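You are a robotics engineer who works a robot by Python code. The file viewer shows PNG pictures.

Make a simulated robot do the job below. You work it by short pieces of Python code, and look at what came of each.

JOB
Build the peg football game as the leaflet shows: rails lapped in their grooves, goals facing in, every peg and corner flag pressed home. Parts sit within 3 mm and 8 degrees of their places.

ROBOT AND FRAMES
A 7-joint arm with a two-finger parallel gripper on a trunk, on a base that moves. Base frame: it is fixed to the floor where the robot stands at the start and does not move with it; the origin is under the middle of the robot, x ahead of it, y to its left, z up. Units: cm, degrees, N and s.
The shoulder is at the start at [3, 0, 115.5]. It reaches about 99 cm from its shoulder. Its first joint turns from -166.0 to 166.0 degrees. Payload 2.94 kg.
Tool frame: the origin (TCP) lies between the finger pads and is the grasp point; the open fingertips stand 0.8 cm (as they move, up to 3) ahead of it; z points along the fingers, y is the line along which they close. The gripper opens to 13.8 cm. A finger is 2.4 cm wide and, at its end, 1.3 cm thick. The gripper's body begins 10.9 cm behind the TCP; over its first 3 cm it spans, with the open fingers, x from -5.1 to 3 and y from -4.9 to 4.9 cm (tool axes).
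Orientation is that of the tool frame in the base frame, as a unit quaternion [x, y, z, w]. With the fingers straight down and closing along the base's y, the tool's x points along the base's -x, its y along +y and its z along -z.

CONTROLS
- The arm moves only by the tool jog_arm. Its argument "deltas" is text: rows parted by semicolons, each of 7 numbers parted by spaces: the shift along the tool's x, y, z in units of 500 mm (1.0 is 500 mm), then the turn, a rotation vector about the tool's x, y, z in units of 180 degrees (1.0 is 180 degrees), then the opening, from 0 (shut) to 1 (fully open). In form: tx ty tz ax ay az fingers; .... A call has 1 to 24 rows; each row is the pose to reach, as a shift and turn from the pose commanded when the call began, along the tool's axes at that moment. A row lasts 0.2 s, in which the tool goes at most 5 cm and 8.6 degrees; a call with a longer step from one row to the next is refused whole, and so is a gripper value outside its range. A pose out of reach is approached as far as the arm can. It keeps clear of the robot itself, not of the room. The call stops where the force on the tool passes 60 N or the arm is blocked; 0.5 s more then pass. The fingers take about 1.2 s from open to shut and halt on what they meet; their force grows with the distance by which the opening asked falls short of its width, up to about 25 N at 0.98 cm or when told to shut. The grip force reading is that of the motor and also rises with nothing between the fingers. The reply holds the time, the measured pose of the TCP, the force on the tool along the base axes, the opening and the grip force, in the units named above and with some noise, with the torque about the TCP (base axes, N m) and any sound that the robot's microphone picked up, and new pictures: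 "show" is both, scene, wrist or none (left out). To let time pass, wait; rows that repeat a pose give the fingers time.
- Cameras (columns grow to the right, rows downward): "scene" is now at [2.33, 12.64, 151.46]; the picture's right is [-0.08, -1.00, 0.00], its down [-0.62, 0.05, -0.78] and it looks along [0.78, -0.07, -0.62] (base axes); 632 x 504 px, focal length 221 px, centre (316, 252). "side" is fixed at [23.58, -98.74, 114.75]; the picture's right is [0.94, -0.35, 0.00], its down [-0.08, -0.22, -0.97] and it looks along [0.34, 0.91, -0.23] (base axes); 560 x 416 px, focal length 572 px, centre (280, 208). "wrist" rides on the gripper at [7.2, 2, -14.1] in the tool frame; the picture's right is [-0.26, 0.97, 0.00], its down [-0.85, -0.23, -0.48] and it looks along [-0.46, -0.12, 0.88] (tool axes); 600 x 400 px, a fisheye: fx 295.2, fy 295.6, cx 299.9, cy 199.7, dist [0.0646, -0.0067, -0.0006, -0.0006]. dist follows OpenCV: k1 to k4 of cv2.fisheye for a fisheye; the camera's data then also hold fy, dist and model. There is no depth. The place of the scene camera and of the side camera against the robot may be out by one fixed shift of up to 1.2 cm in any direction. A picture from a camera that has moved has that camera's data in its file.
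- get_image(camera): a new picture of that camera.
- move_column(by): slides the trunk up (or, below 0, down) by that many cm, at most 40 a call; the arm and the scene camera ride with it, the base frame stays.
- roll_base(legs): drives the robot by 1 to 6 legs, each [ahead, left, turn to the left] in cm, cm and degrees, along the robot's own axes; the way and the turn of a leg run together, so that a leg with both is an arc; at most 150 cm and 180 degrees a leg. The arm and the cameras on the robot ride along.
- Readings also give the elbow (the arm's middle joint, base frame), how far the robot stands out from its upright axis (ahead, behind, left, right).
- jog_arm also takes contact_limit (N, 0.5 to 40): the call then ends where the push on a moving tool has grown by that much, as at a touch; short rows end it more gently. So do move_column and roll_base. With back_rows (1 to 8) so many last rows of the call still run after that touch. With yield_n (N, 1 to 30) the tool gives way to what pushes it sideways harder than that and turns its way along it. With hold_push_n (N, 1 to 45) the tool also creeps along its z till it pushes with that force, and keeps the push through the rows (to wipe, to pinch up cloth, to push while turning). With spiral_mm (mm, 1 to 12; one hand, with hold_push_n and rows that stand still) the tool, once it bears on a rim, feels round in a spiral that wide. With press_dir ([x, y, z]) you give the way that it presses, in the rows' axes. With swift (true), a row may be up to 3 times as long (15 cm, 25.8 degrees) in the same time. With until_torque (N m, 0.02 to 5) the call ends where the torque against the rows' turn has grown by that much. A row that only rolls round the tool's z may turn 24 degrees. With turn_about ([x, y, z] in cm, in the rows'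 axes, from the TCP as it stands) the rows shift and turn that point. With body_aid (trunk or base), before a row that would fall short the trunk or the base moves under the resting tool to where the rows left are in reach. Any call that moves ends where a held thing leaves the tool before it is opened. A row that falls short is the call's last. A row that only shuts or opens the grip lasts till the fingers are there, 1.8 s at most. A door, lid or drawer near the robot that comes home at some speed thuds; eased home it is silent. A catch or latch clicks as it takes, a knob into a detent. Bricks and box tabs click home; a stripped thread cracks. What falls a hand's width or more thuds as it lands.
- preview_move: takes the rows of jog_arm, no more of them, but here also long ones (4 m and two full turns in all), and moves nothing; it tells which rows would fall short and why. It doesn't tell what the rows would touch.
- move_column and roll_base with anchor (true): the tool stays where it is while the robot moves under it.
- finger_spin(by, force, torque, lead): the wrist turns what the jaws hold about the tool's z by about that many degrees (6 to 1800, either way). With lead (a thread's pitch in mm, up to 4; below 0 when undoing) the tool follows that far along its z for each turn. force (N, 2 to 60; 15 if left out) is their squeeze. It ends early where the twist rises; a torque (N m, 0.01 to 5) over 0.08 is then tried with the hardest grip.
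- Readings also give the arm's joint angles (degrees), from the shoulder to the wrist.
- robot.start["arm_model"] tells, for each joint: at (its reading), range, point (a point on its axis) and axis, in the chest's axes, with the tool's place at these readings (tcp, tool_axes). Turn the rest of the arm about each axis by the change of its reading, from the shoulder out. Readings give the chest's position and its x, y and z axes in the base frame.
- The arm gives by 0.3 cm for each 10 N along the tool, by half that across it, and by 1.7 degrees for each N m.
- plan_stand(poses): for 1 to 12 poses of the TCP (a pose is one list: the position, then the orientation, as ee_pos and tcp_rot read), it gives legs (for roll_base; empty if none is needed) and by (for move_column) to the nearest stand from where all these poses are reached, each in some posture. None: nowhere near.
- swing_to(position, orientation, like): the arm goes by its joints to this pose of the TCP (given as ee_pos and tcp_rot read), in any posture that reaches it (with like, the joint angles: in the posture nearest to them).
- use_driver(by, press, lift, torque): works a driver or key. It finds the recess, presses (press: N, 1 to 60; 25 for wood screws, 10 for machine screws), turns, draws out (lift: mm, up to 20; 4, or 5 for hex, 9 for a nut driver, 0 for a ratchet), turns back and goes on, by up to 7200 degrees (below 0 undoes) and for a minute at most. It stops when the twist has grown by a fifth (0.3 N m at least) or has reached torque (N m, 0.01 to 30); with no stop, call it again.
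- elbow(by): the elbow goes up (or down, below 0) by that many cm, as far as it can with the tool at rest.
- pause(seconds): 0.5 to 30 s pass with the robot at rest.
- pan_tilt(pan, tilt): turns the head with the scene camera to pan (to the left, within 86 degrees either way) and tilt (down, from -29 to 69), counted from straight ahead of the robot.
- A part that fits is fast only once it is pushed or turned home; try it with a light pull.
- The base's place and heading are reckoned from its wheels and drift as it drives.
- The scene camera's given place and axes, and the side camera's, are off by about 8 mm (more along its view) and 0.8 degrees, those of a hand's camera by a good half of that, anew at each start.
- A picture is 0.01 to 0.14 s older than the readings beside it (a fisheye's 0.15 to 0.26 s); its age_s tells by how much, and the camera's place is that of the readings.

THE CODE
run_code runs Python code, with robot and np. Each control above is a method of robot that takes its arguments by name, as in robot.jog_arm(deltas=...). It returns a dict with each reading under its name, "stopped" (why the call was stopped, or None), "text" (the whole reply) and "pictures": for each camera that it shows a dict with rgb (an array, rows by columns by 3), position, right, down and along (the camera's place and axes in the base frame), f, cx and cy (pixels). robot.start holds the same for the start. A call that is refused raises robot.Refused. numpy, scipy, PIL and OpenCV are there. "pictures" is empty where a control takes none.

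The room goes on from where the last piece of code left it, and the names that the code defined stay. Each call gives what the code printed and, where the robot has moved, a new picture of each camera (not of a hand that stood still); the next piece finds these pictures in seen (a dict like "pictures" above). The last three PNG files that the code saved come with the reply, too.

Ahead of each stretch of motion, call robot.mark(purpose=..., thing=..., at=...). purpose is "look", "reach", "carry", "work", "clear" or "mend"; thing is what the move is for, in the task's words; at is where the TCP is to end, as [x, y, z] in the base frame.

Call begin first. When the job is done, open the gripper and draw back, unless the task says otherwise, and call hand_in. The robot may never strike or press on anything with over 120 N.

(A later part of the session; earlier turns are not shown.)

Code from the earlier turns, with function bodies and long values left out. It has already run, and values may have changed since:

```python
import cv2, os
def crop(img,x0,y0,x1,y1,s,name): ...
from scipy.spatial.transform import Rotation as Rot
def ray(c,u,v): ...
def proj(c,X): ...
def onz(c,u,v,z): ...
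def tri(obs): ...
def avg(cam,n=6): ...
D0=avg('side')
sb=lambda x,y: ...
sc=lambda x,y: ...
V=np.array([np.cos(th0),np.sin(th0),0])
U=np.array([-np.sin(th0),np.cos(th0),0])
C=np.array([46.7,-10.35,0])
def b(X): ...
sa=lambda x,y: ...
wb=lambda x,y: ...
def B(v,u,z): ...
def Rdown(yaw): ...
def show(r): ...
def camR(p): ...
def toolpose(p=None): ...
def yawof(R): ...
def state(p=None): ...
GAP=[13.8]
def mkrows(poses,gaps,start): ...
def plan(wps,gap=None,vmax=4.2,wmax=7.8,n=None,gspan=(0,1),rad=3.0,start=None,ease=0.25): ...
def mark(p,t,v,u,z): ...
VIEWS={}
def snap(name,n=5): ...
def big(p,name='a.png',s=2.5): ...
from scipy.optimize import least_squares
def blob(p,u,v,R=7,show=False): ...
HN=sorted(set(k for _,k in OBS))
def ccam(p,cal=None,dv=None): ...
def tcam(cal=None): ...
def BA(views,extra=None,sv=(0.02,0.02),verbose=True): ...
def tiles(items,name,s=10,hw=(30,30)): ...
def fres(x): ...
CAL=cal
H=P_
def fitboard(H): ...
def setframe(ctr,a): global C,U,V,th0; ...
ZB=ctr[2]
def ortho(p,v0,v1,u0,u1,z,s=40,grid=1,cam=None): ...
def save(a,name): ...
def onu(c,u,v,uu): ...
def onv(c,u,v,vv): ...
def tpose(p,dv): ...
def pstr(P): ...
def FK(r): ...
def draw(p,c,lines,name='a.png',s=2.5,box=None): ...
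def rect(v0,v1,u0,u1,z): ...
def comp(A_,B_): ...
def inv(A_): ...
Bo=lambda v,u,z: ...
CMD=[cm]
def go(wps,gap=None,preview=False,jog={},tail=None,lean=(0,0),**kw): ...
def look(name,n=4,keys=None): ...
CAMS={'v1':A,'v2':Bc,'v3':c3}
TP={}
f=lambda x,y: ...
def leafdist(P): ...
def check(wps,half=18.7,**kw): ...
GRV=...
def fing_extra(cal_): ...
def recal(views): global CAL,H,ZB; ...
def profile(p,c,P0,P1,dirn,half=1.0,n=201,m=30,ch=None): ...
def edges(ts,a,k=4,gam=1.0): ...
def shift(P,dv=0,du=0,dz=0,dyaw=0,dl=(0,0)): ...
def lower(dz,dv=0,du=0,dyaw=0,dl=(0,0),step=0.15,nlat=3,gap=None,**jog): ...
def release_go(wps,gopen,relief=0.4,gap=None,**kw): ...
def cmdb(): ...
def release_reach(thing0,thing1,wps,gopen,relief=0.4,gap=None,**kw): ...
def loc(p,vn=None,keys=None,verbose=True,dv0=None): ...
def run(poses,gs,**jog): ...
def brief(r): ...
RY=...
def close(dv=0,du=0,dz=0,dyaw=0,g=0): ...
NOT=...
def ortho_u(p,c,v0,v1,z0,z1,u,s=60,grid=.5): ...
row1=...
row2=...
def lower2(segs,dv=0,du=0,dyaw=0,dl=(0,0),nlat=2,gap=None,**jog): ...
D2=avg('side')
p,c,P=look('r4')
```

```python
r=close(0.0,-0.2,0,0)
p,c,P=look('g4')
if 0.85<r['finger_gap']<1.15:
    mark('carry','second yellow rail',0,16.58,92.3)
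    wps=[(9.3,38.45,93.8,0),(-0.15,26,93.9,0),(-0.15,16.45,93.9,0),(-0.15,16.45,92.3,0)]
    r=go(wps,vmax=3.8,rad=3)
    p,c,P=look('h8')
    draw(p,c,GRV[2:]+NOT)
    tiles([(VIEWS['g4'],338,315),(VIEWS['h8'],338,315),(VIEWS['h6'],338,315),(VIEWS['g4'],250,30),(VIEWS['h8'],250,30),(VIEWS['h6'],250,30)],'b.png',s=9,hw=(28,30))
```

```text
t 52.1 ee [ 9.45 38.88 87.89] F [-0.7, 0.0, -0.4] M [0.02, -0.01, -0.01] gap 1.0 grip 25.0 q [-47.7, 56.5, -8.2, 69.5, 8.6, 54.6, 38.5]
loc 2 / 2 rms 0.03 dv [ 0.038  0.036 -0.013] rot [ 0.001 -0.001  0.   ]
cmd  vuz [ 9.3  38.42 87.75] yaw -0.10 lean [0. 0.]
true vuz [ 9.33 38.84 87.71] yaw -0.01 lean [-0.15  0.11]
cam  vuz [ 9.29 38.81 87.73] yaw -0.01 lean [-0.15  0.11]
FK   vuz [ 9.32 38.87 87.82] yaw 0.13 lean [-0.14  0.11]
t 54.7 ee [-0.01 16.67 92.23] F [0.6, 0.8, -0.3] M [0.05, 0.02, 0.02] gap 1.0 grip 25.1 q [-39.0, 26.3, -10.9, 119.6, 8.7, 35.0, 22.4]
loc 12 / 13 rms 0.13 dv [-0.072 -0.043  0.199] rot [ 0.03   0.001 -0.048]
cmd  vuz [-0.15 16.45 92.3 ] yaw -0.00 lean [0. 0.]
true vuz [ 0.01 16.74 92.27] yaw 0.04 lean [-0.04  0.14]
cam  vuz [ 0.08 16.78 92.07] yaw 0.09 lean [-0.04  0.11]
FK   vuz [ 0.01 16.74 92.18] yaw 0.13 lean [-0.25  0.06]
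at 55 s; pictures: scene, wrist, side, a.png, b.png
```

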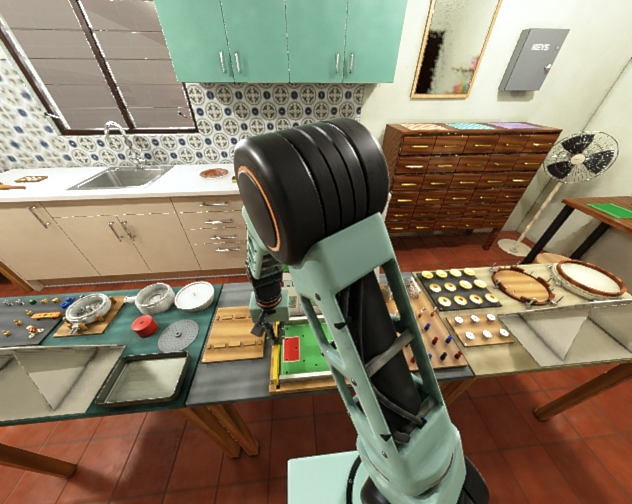

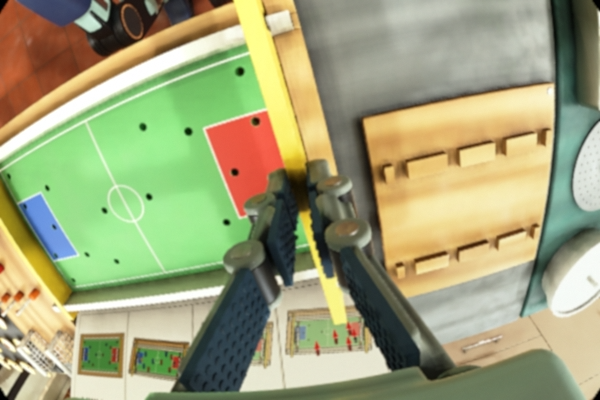

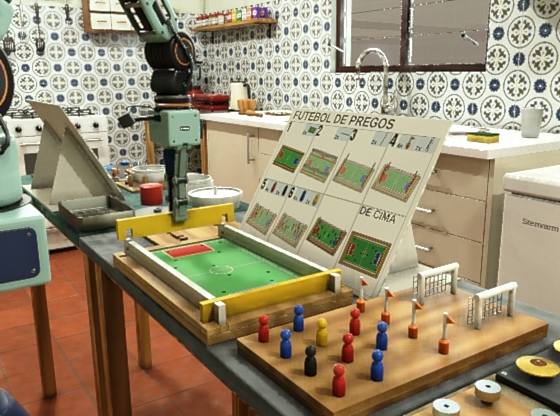

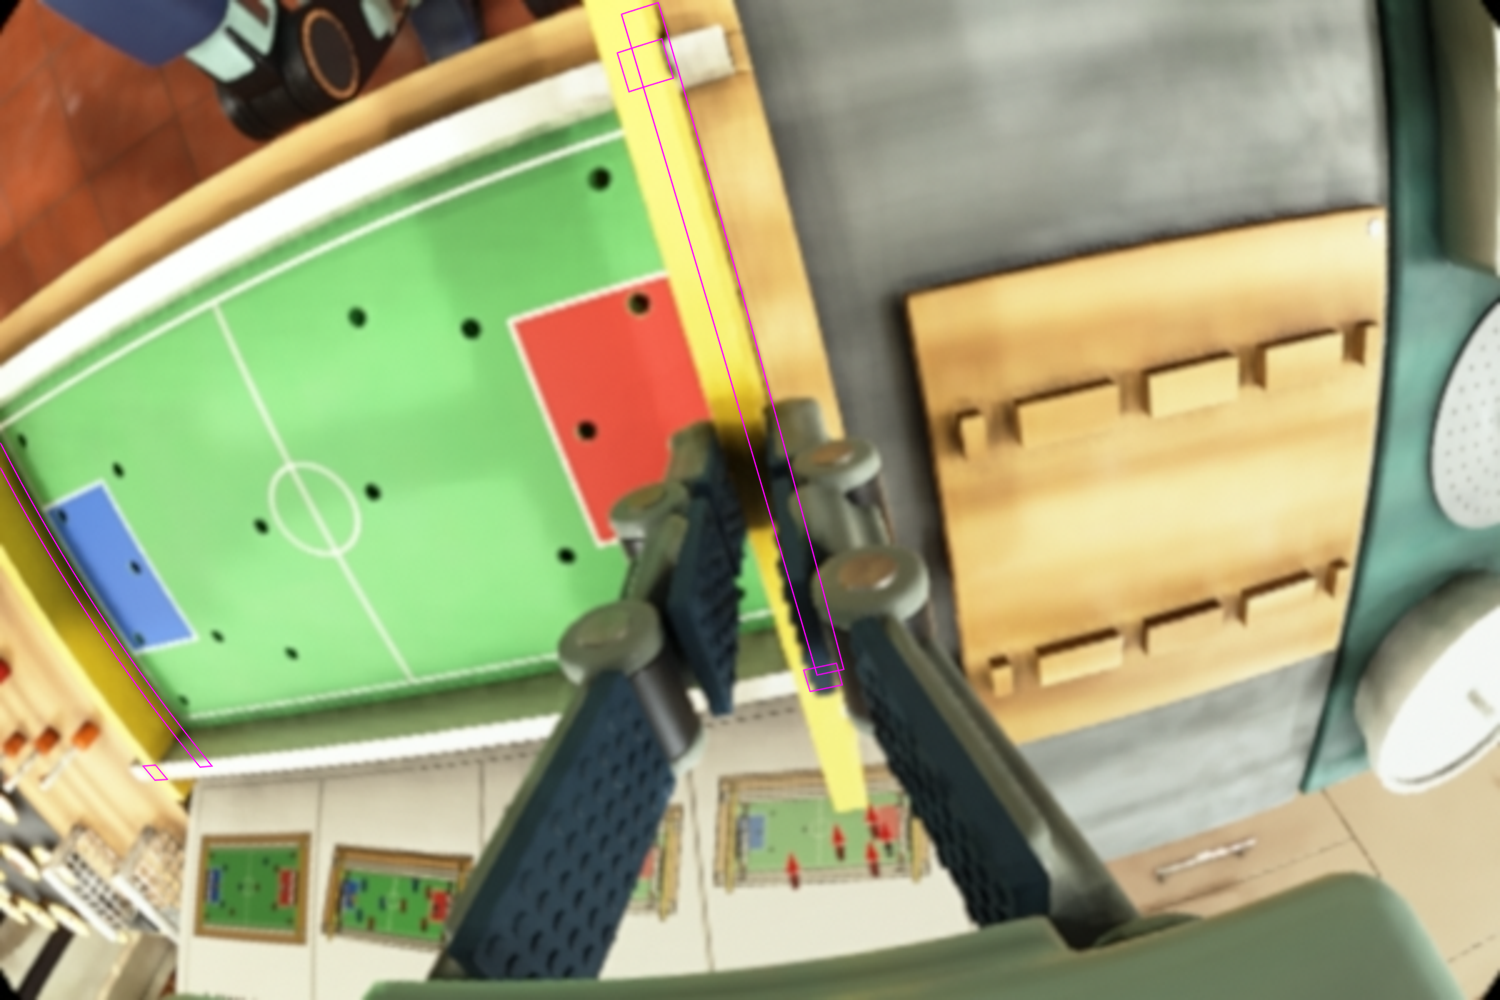

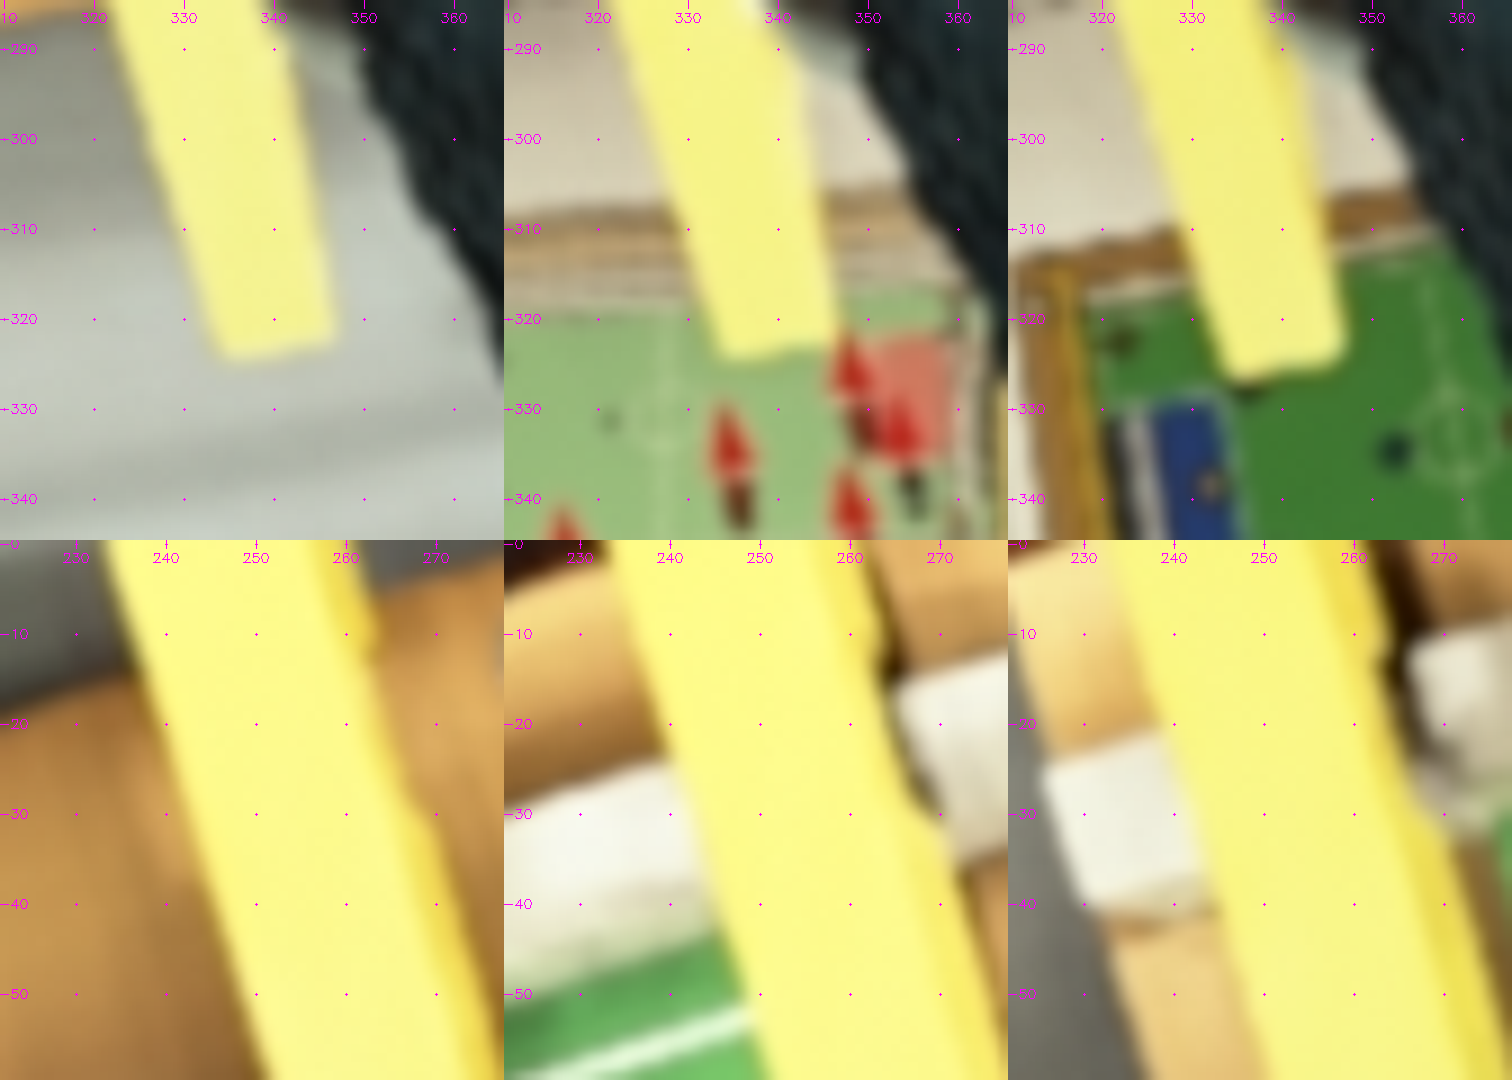

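```python
mark('carry','second yellow rail',0,16.55,88.15)
r=lower2([(-1.9,0.35)],dv=0.0,du=-0.22,contact_limit=6)
p,c,P=look('h9')
e=b(P[0])
if not r['stopped']:
    r=lower2([(-2.6,0.16)],dv=-e[0]*0.7,du=(16.535-e[1]),contact_limit=8)
    p,c,P=look('h10')
D2=avg('side');crop(D2['rgb'],100,190,370,350,5,'b.png')
```

```text
t 56.3 ee [ 0.   16.43 90.47] F [-0.7, 0.5, -0.6] M [-0.01, 0.01, -0.07] gap 1.0 grip 25.0 q [-38.0, 28.3, -10.2, 120.2, 9.5, 32.3, 21.4]
loc 12 / 13 rms 0.09 dv [-0.078  0.037  0.072] rot [ 0.027  0.001 -0.04 ]
cmd  vuz [-0.15 16.23 90.4 ] yaw -0.00 lean [0. 0.]
true vuz [-0.02 16.39 90.53] yaw -0.08 lean [-0.14  0.18]
cam  vuz [ 0.06 16.36 90.46] yaw -0.04 lean [-0.15  0.16]
FK   vuz [ 0.03 16.46 90.49] yaw 0.03 lean [-0.19  0.18]
t 60.4 ee [ 0.01 16.55 88.08] F [0.2, -0.1, 0.8] M [0.02, -0.08, 0.0] gap 1.0 grip 25.1 q [-37.5, 31.3, -9.3, 120.3, 10.2, 29.0, 20.9]
  >> stopped in row 17: the force on the tool changed by as much as was asked; the commanded pose now lies on the row's line, as far along as the tool got
loc 12 / 12 rms 0.12 dv [ 0.035  0.029 -0.031] rot [0.036 0.008 0.003]
cmd  vuz [-0.14 16.37 88.1 ] yaw -0.00 lean [0. 0.]
true vuz [-0.05 16.53 88.09] yaw 0.02 lean [0.05 0.11]
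cam  vuz [-0.08 16.5  88.12] yaw 0.01 lean [0.05 0.07]
FK   vuz [ 0.04 16.62 88.27] yaw 0.19 lean [0.04 0.16]
at 60 s; pictures: scene, wrist, side, b.png
```

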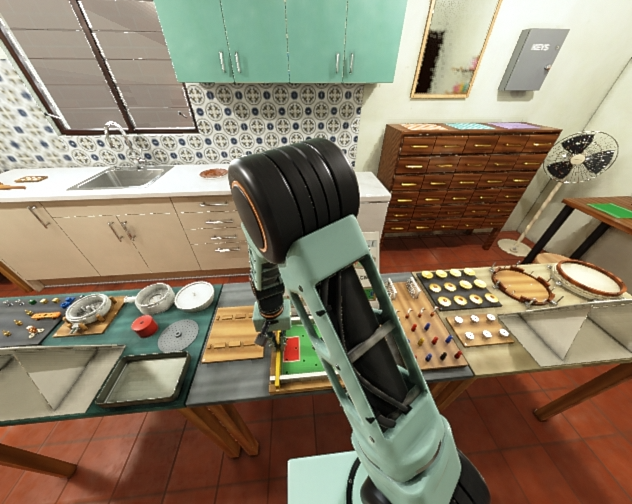

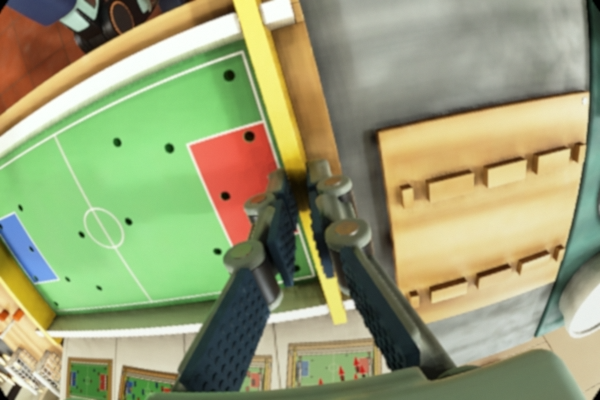

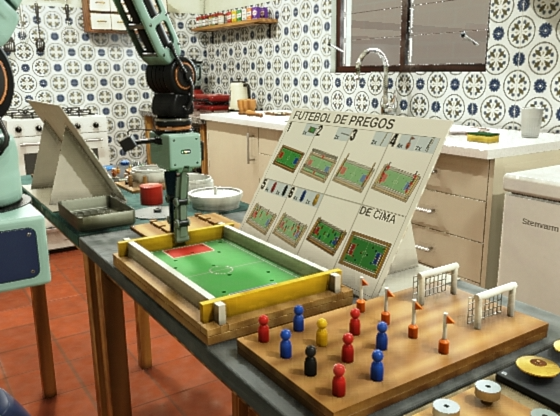

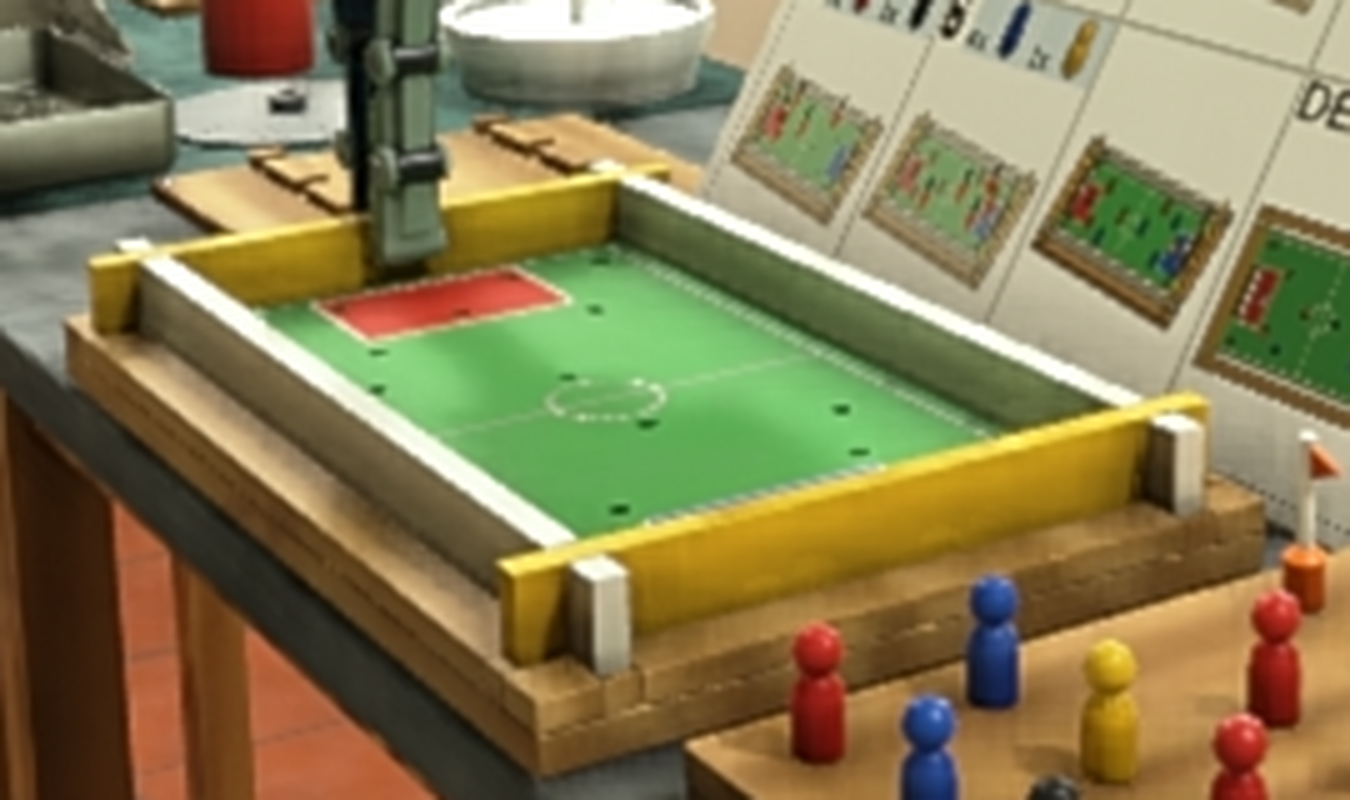

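```python
def recal(views,sv=(0.12,0.03)):
    global CAL,H,ZB
    cal,P_,D_=BA(views,extra=fing_extra,sv=sv,verbose=False);print('cal',cal)
    CAL=cal;H=P_;ctr,a1,a2=fitboard(H);setframe(ctr,(2*a1+a2)/3);ZB=ctr[2]
    for vn in views:
        CAMS[vn]=ccam(VIEWS[vn],None,D_[vn][2]);TP[vn]=tpose(VIEWS[vn],D_[vn][2])
    print(ctr,np.degrees([a1,a2]),{vn:float(np.sqrt((D_[vn][1]**2).mean()).round(2)) for vn in views})
recal(['w1','v1','v2','v3','g1','h1','h2','r2','h4','h5','h6','h7','h8','h9','h10'])
for k in HN: print(k,b(H[k]))
crop(VIEWS['h6']['rgb'],10,60,290,400,4.5,'a.png')
crop(VIEWS['v1']['rgb'],10,120,190,360,6,'b.png')
D3=avg('side',10);crop(D3['rgb'],240,250,530,410,5.5,'c.png')
```

```text
cal [-0.172 -0.086  0.599  0.165  0.765  0.033]
[ 46.546 -11.788  84.304] [12.198 12.194] {'w1': 0.1, 'v1': 0.09, 'v2': 0.1, 'v3': 0.09, 'g1': 0.04, 'h1': 0.06, 'h2': 0.07, 'r2': 0.05, 'h4': 0.06, 'h5': 0.07, 'h6': 0.06, 'h7': 0.11, 'h8': 0.11, 'h9': 0.08, 'h10': 0.08}
cFL [ 7.221 14.117 84.304]
cFR [  7.212 -14.1    84.304]
cNL [-7.209 14.123 84.304]
cNR [ -7.208 -14.104  84.304]
dLF [ 4.209  8.808 84.304]
dLN [-4.203  8.809 84.304]
dRF [ 4.197 -8.802 84.304]
dRN [-4.206 -8.806 84.304]
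fL [-5.806  5.207 84.304]
fR [ 5.803 -5.203 84.304]
gLF [ 3.404 14.107 84.304]
gLN [-3.41  14.108 84.304]
gRF [  3.41  -14.116  84.304]
gRN [ -3.405 -14.123  84.304]
kL [-0.001 11.199 84.304]
kR [ -0.001 -11.217  84.304]
mL [-0.004  2.799 84.304]
mR [-0.005 -2.804 84.304]
at 60 s; pictures: a.png, b.png, c.png
```

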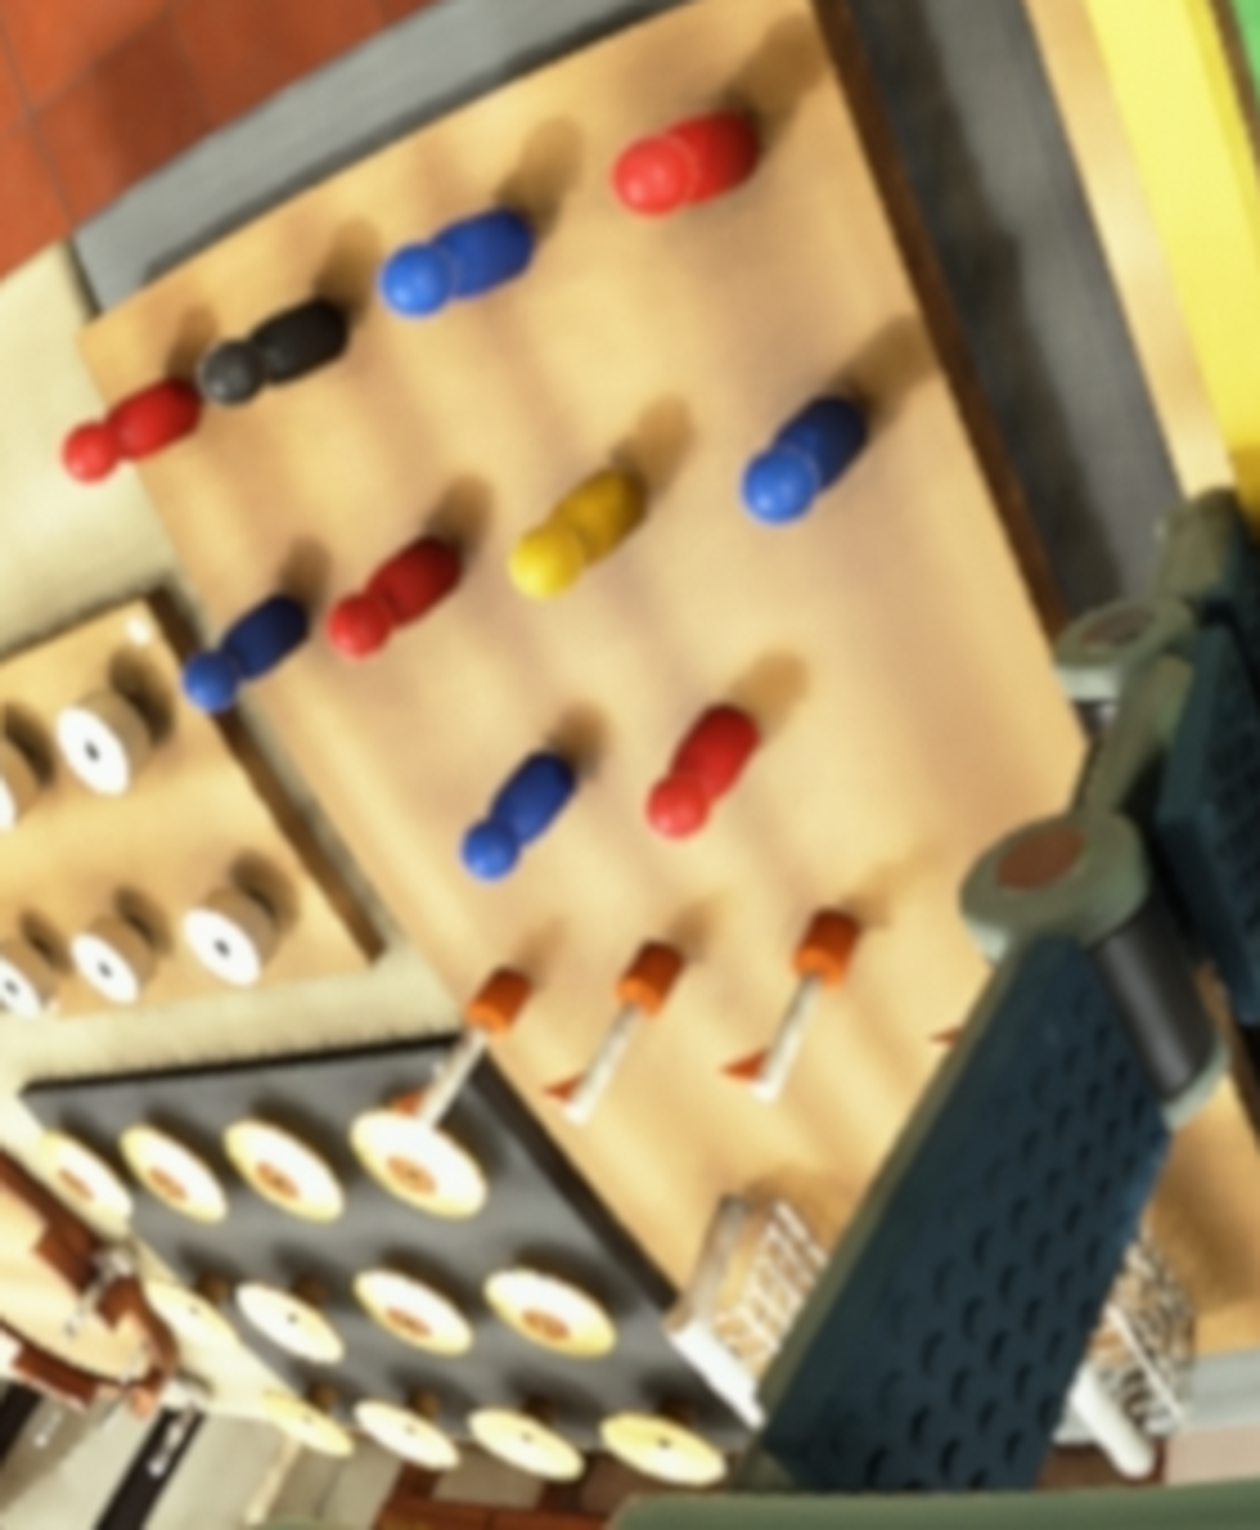

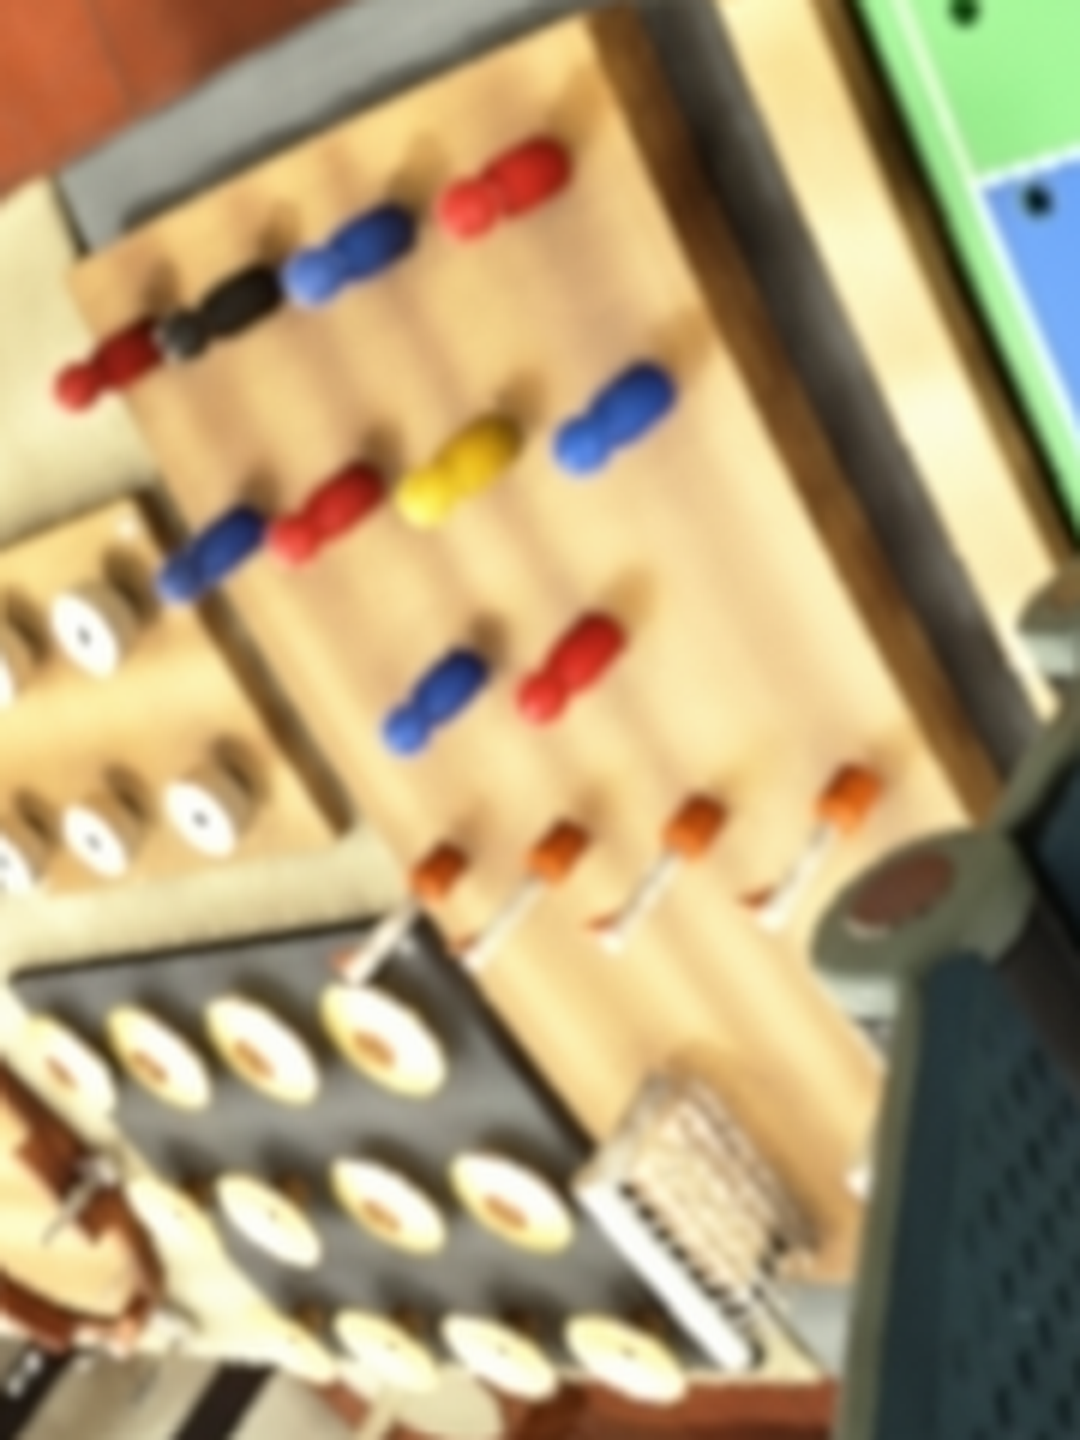

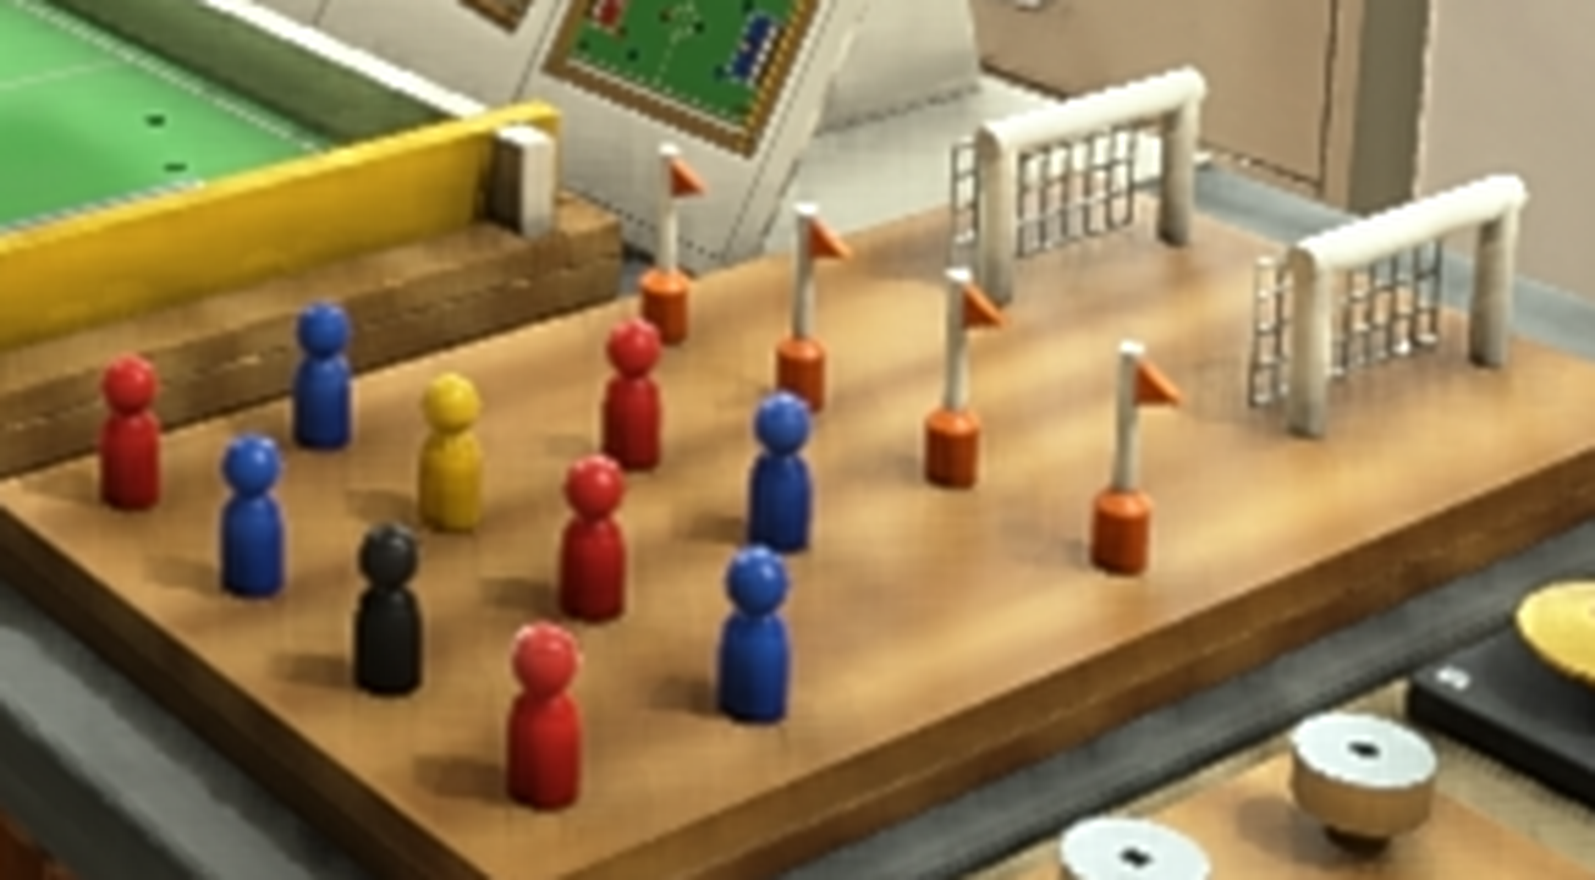

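```python
fa=lambda x,y:(10+x/4.5-.5,60+y/4.5-.5)
fb=lambda x,y:(10+x/6-.5,120+y/6-.5)
fc=lambda x,y:(240+x/5.5-.5,250+y/5.5-.5)
fw=lambda x,y:(240+x/5-.5,120+y/5-.5)
TR={'r1':((653,177),(468,210),(130,382)),'b1':((416,281),(311,277),(251,464)),'k':((231,373),(180,335),(388,552)),'r2':((91,453),(75,388),(545,655)),
'b2':((778,486),(581,447),(323,328)),'y':((543,564),(423,499),(450,401)),'r3':((357,628),(293,540),(594,485)),'b3':((210,681),(180,580),(757,578)),
'r4':((676,807),(541,699),(633,347)),'b4':((490,850),(406,732),(782,420)),
'f1':(None,(770,918),(670,150)),'f2':((764,1092),(610,942),(807,208)),'f3':((577,1113),(470,962),(959,274)),'f4':((425,1125),(350,977),(1131,348)),
'f1b':(None,(849,797),(665,306)),'f2b':((826,947),(693,826),(800,375)),'f3b':((651,978),(557,850),(951,448)),'f4b':((499,1000),(437,870),(1120,531)),
'G2n':((680,1335),(593,1190),(1313,258)),'G2f':(None,(738,1357),(1507,192)),'G1f':((1135,1460),None,(1187,85)),'G1n':(None,(862,1180),(998,138))}
def scam(x):
    c=dict(D0);R=(Rot.from_rotvec(np.radians(x[3:6]))*camR(D0)).as_matrix();c['position']=D0['position']+x[:3];c['right'],c['down'],c['along']=R.T;return c
sh={'cNL':sc(174,227),'cNR':sc(398,385),'cFR':sc(653,320),'cFL':sc(388,187),'mR':sc(418,285),'mL':sc(370,256),'fL':sc(256,264),'dLN':sc(257,241),'dLF':sc(387,216),'fR':sc(535,275),'dRF':sc(546,301),'dRN':sc(402,336),'kR':sc(501,332)}
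for k in sh:
    q=blob(D0,*sh[k],R=3)
    if q: sh[k]=q[:2]
names=[k for k in TR if k[0] in 'rbky']
def obsof(k,cs):
    a_,b_,c_=TR[k];o=[]
    if a_: o.append((CAMS['h6'],*fa(*a_)))
    if b_: o.append((CAMS['v1'],*fb(*b_)))
    o.append((cs,*fc(*c_)));return o
def res(x):
    cs=scam(x);out=[(proj(cs,H[k])[0]-sh[k])/0.3 for k in sh]
    for i,k in enumerate(names):
        X=x[6+3*i:9+3*i]
        out+=[(proj(c,X)[0]-[u,v])/0.4 for c,u,v in obsof(k,cs)]
    return np.r_[np.concatenate(out),x[:3]/2,x[3:6]/1]
x0=np.r_[np.zeros(6),np.concatenate([tri(obsof(k,D0)[:2])[0] for k in names])]
s=least_squares(res,x0,loss='soft_l1');SC=scam(s.x);print(s.x[:6],np.sqrt((s.fun**2).mean()))
TX={}
for k in TR:
    X,e=tri(obsof(k,SC));TX[k]=b(X);print(k,b(X),np.round(e,2))
```

```text
[-0.088  0.699  0.912  0.311  0.318 -0.853] 0.3870455652942331
r1 [ -7.215 -24.74   86.649] [0.01 0.03 0.02]
b1 [ -7.253 -29.596  86.66 ] [0.04 0.04 0.01]
k [ -7.282 -34.382  86.706] [0.05 0.05 0.01]
r2 [ -7.237 -39.131  86.657] [0.02 0.03 0.01]
b2 [ -2.034 -24.76   86.66 ] [0.02 0.   0.02]
y [ -2.045 -29.588  86.719] [0.02 0.02 0.02]
r3 [ -2.054 -34.373  86.672] [0.04 0.04 0.  ]
b3 [ -2.043 -39.153  86.663] [0.02 0.03 0.01]
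r4 [  3.138 -29.558  86.656] [0.01 0.01 0.  ]
b4 [  3.154 -34.326  86.696] [0.02 0.01 0.02]
f1 [  8.367 -24.774  88.786] [0.02 0.02]
f2 [  8.352 -29.576  88.841] [0.03 0.02 0.01]
f3 [  8.337 -34.354  88.852] [0.04 0.04 0.03]
f4 [  8.359 -39.116  88.801] [0.1  0.1  0.01]
f1b [  8.344 -24.706  84.634] [0.08 0.08]
f2b [  8.311 -29.561  84.637] [0.01 0.04 0.03]
f3b [  8.315 -34.343  84.653] [0.03 0.06 0.04]
f4b [  8.289 -39.156  84.643] [0.01 0.06 0.06]
G2n [ 16.75  -37.225  88.261] [0.12 0.09 0.05]
G2f [ 24.019 -37.125  88.177] [0.02 0.02]
G1f [ 23.913 -27.657  88.26 ] [0.03 0.03]
G1n [ 16.783 -27.699  88.3  ] [0.07 0.07]
at 60 s; pictures: none, as the robot has not moved
```

```python
def billboard(p,c,v,u,z0,z1,w=2.0,s=100,grid=.5):
    X0=B(v,u,0);d=X0-c['position'];d[2]=0;d/=np.linalg.norm(d);e=np.array([d[1],-d[0],0])
    xs=-w+(np.arange(int(2*w*s))+.5)/s;zs=z1-(np.arange(int((z1-z0)*s))+.5)/s
    zz,xx=np.meshgrid(zs,xs,indexing='ij');X=X0+xx[...,None]*e+zz[...,None]*np.array([0,0,1.])
    q=proj(c,X.reshape(-1,3)).reshape(*xx.shape,2).astype(np.float32)
    a=cv2.remap(p['rgb'],q[...,0],q[...,1],cv2.INTER_CUBIC)
    for z in np.arange(np.ceil(z0/grid)*grid,z1,grid):
        Y=int((z1-z)*s);cv2.putText(a,'%g'%round(z,2),(2,Y+4),0,.4,(255,0,255),1)
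        for x in np.arange(-w,w,grid): cv2.circle(a,(int((x+w)*s),Y),1,(255,0,255),-1)
    return a
save(np.hstack([billboard(D3,SC,8.35,-39.15,83,89.5),billboard(D3,SC,-7.25,-39.15,83,89.5),billboard(D3,SC,16.95,-37.2,83,89.5),billboard(D3,SC,23.75,-37.2,83,89.5)]),'a.png')
print(b(SC['position']))
go([(0,16.5,92.5,0),(5,-5,95,-45),(8.35,-24.75,95,-90),(8.35,-24.75,89.7,-90)],preview=True)
```

```text
[-40.755 -79.435 115.662]
17 every row is in reach
at 60 s; pictures: scene, wrist, side, a.png
```

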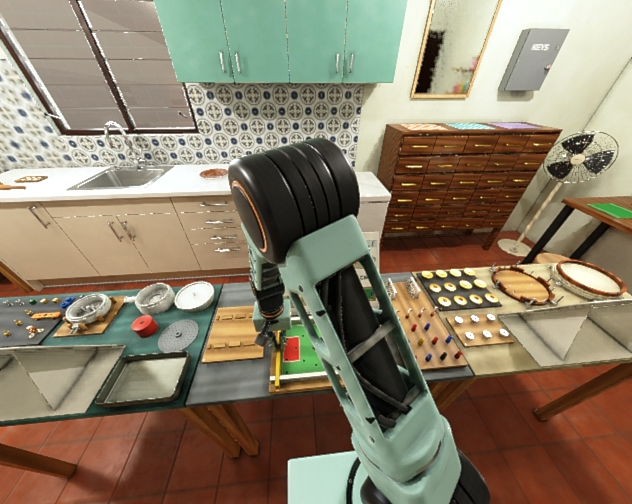

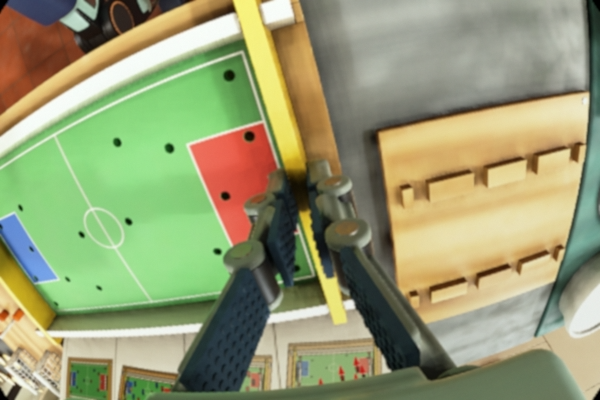

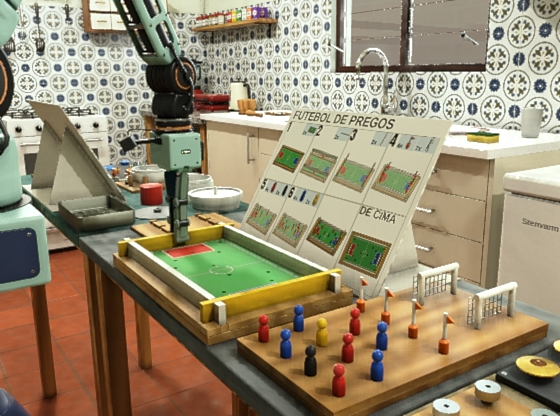

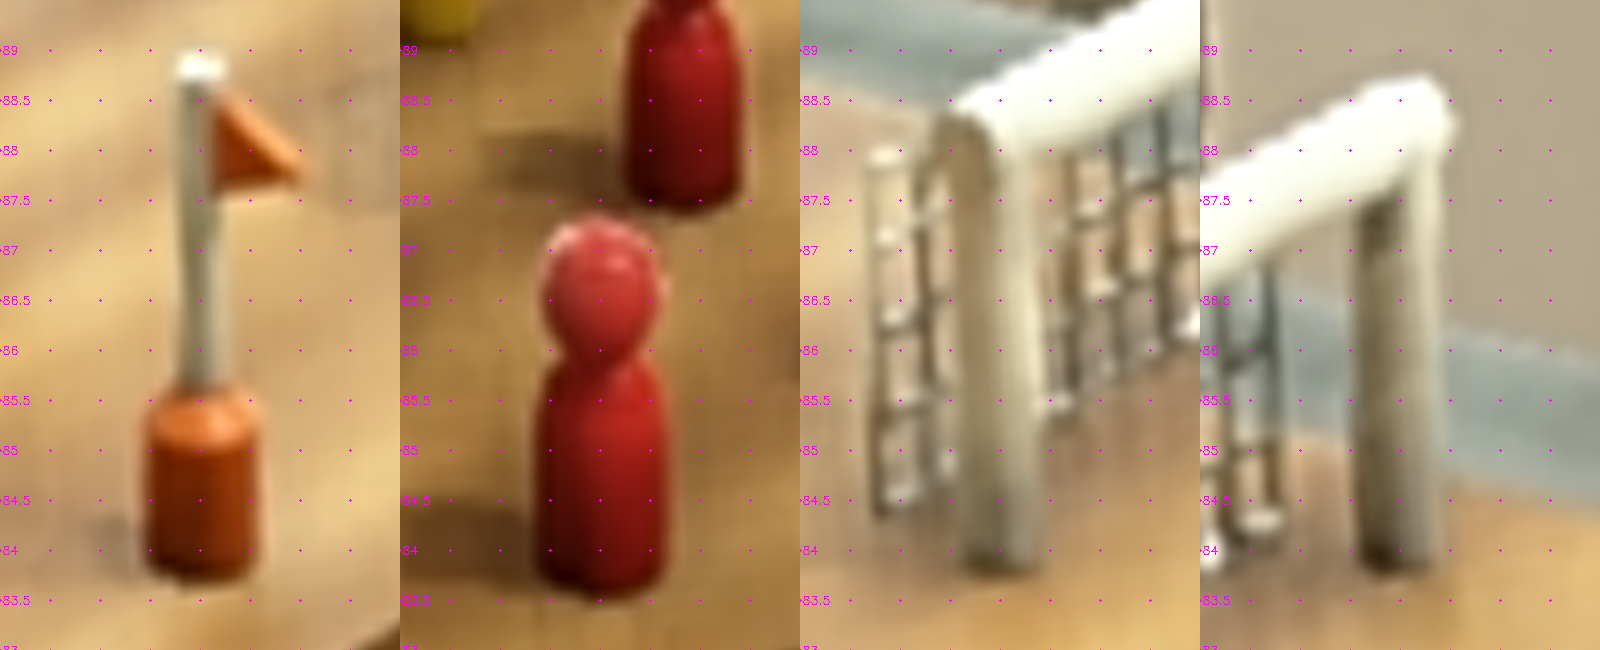

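```python
ZT=83.92
r=release_reach('second yellow rail','first corner flag',[(*b(CMD[0][0])[:2],92.8,0),(4,-4,95,-45),(8.25,-24.8,94.5,-90),(8.25,-24.8,89.8,-90)],2.6,relief=0.0,gap=2.0,vmax=4.2,gspan=(.3,.6))
p=snap('f1a');big(p);print(pstr(CMD[0]),pstr(toolpose(p)),pstr(FK(r)),sep='\n')
D2=avg('side');crop(D2['rgb'],320,200,420,340,7,'b.png')
```

```text
t 61.1 ee [-0.07 16.47 88.08] F [-0.7, -0.8, -0.8] M [0.02, 0.01, -0.01] gap 2.63 grip 0.3 q [-37.5, 31.3, -9.3, 120.3, 10.2, 29.0, 20.9]
  >> mean force: [0.41, -0.13, 0.16]
t 64.8 ee [  8.54 -24.46  89.62] F [0.2, 0.3, 0.1] M [-0.03, 0.02, -0.01] gap 1.98 grip 0.1 q [0.8, 41.7, -31.8, 104.3, 31.0, 43.2, 40.5]
vuz [  8.25 -24.8   89.8 ] yaw -90.00 lean [0. 0.]
vuz [  8.61 -24.53  89.6 ] yaw -89.53 lean [-0.12  0.06]
vuz [  8.58 -24.52  89.59] yaw -89.41 lean [-0.17  0.22]
at 65 s; pictures: scene, wrist, side, a.png, b.png
```

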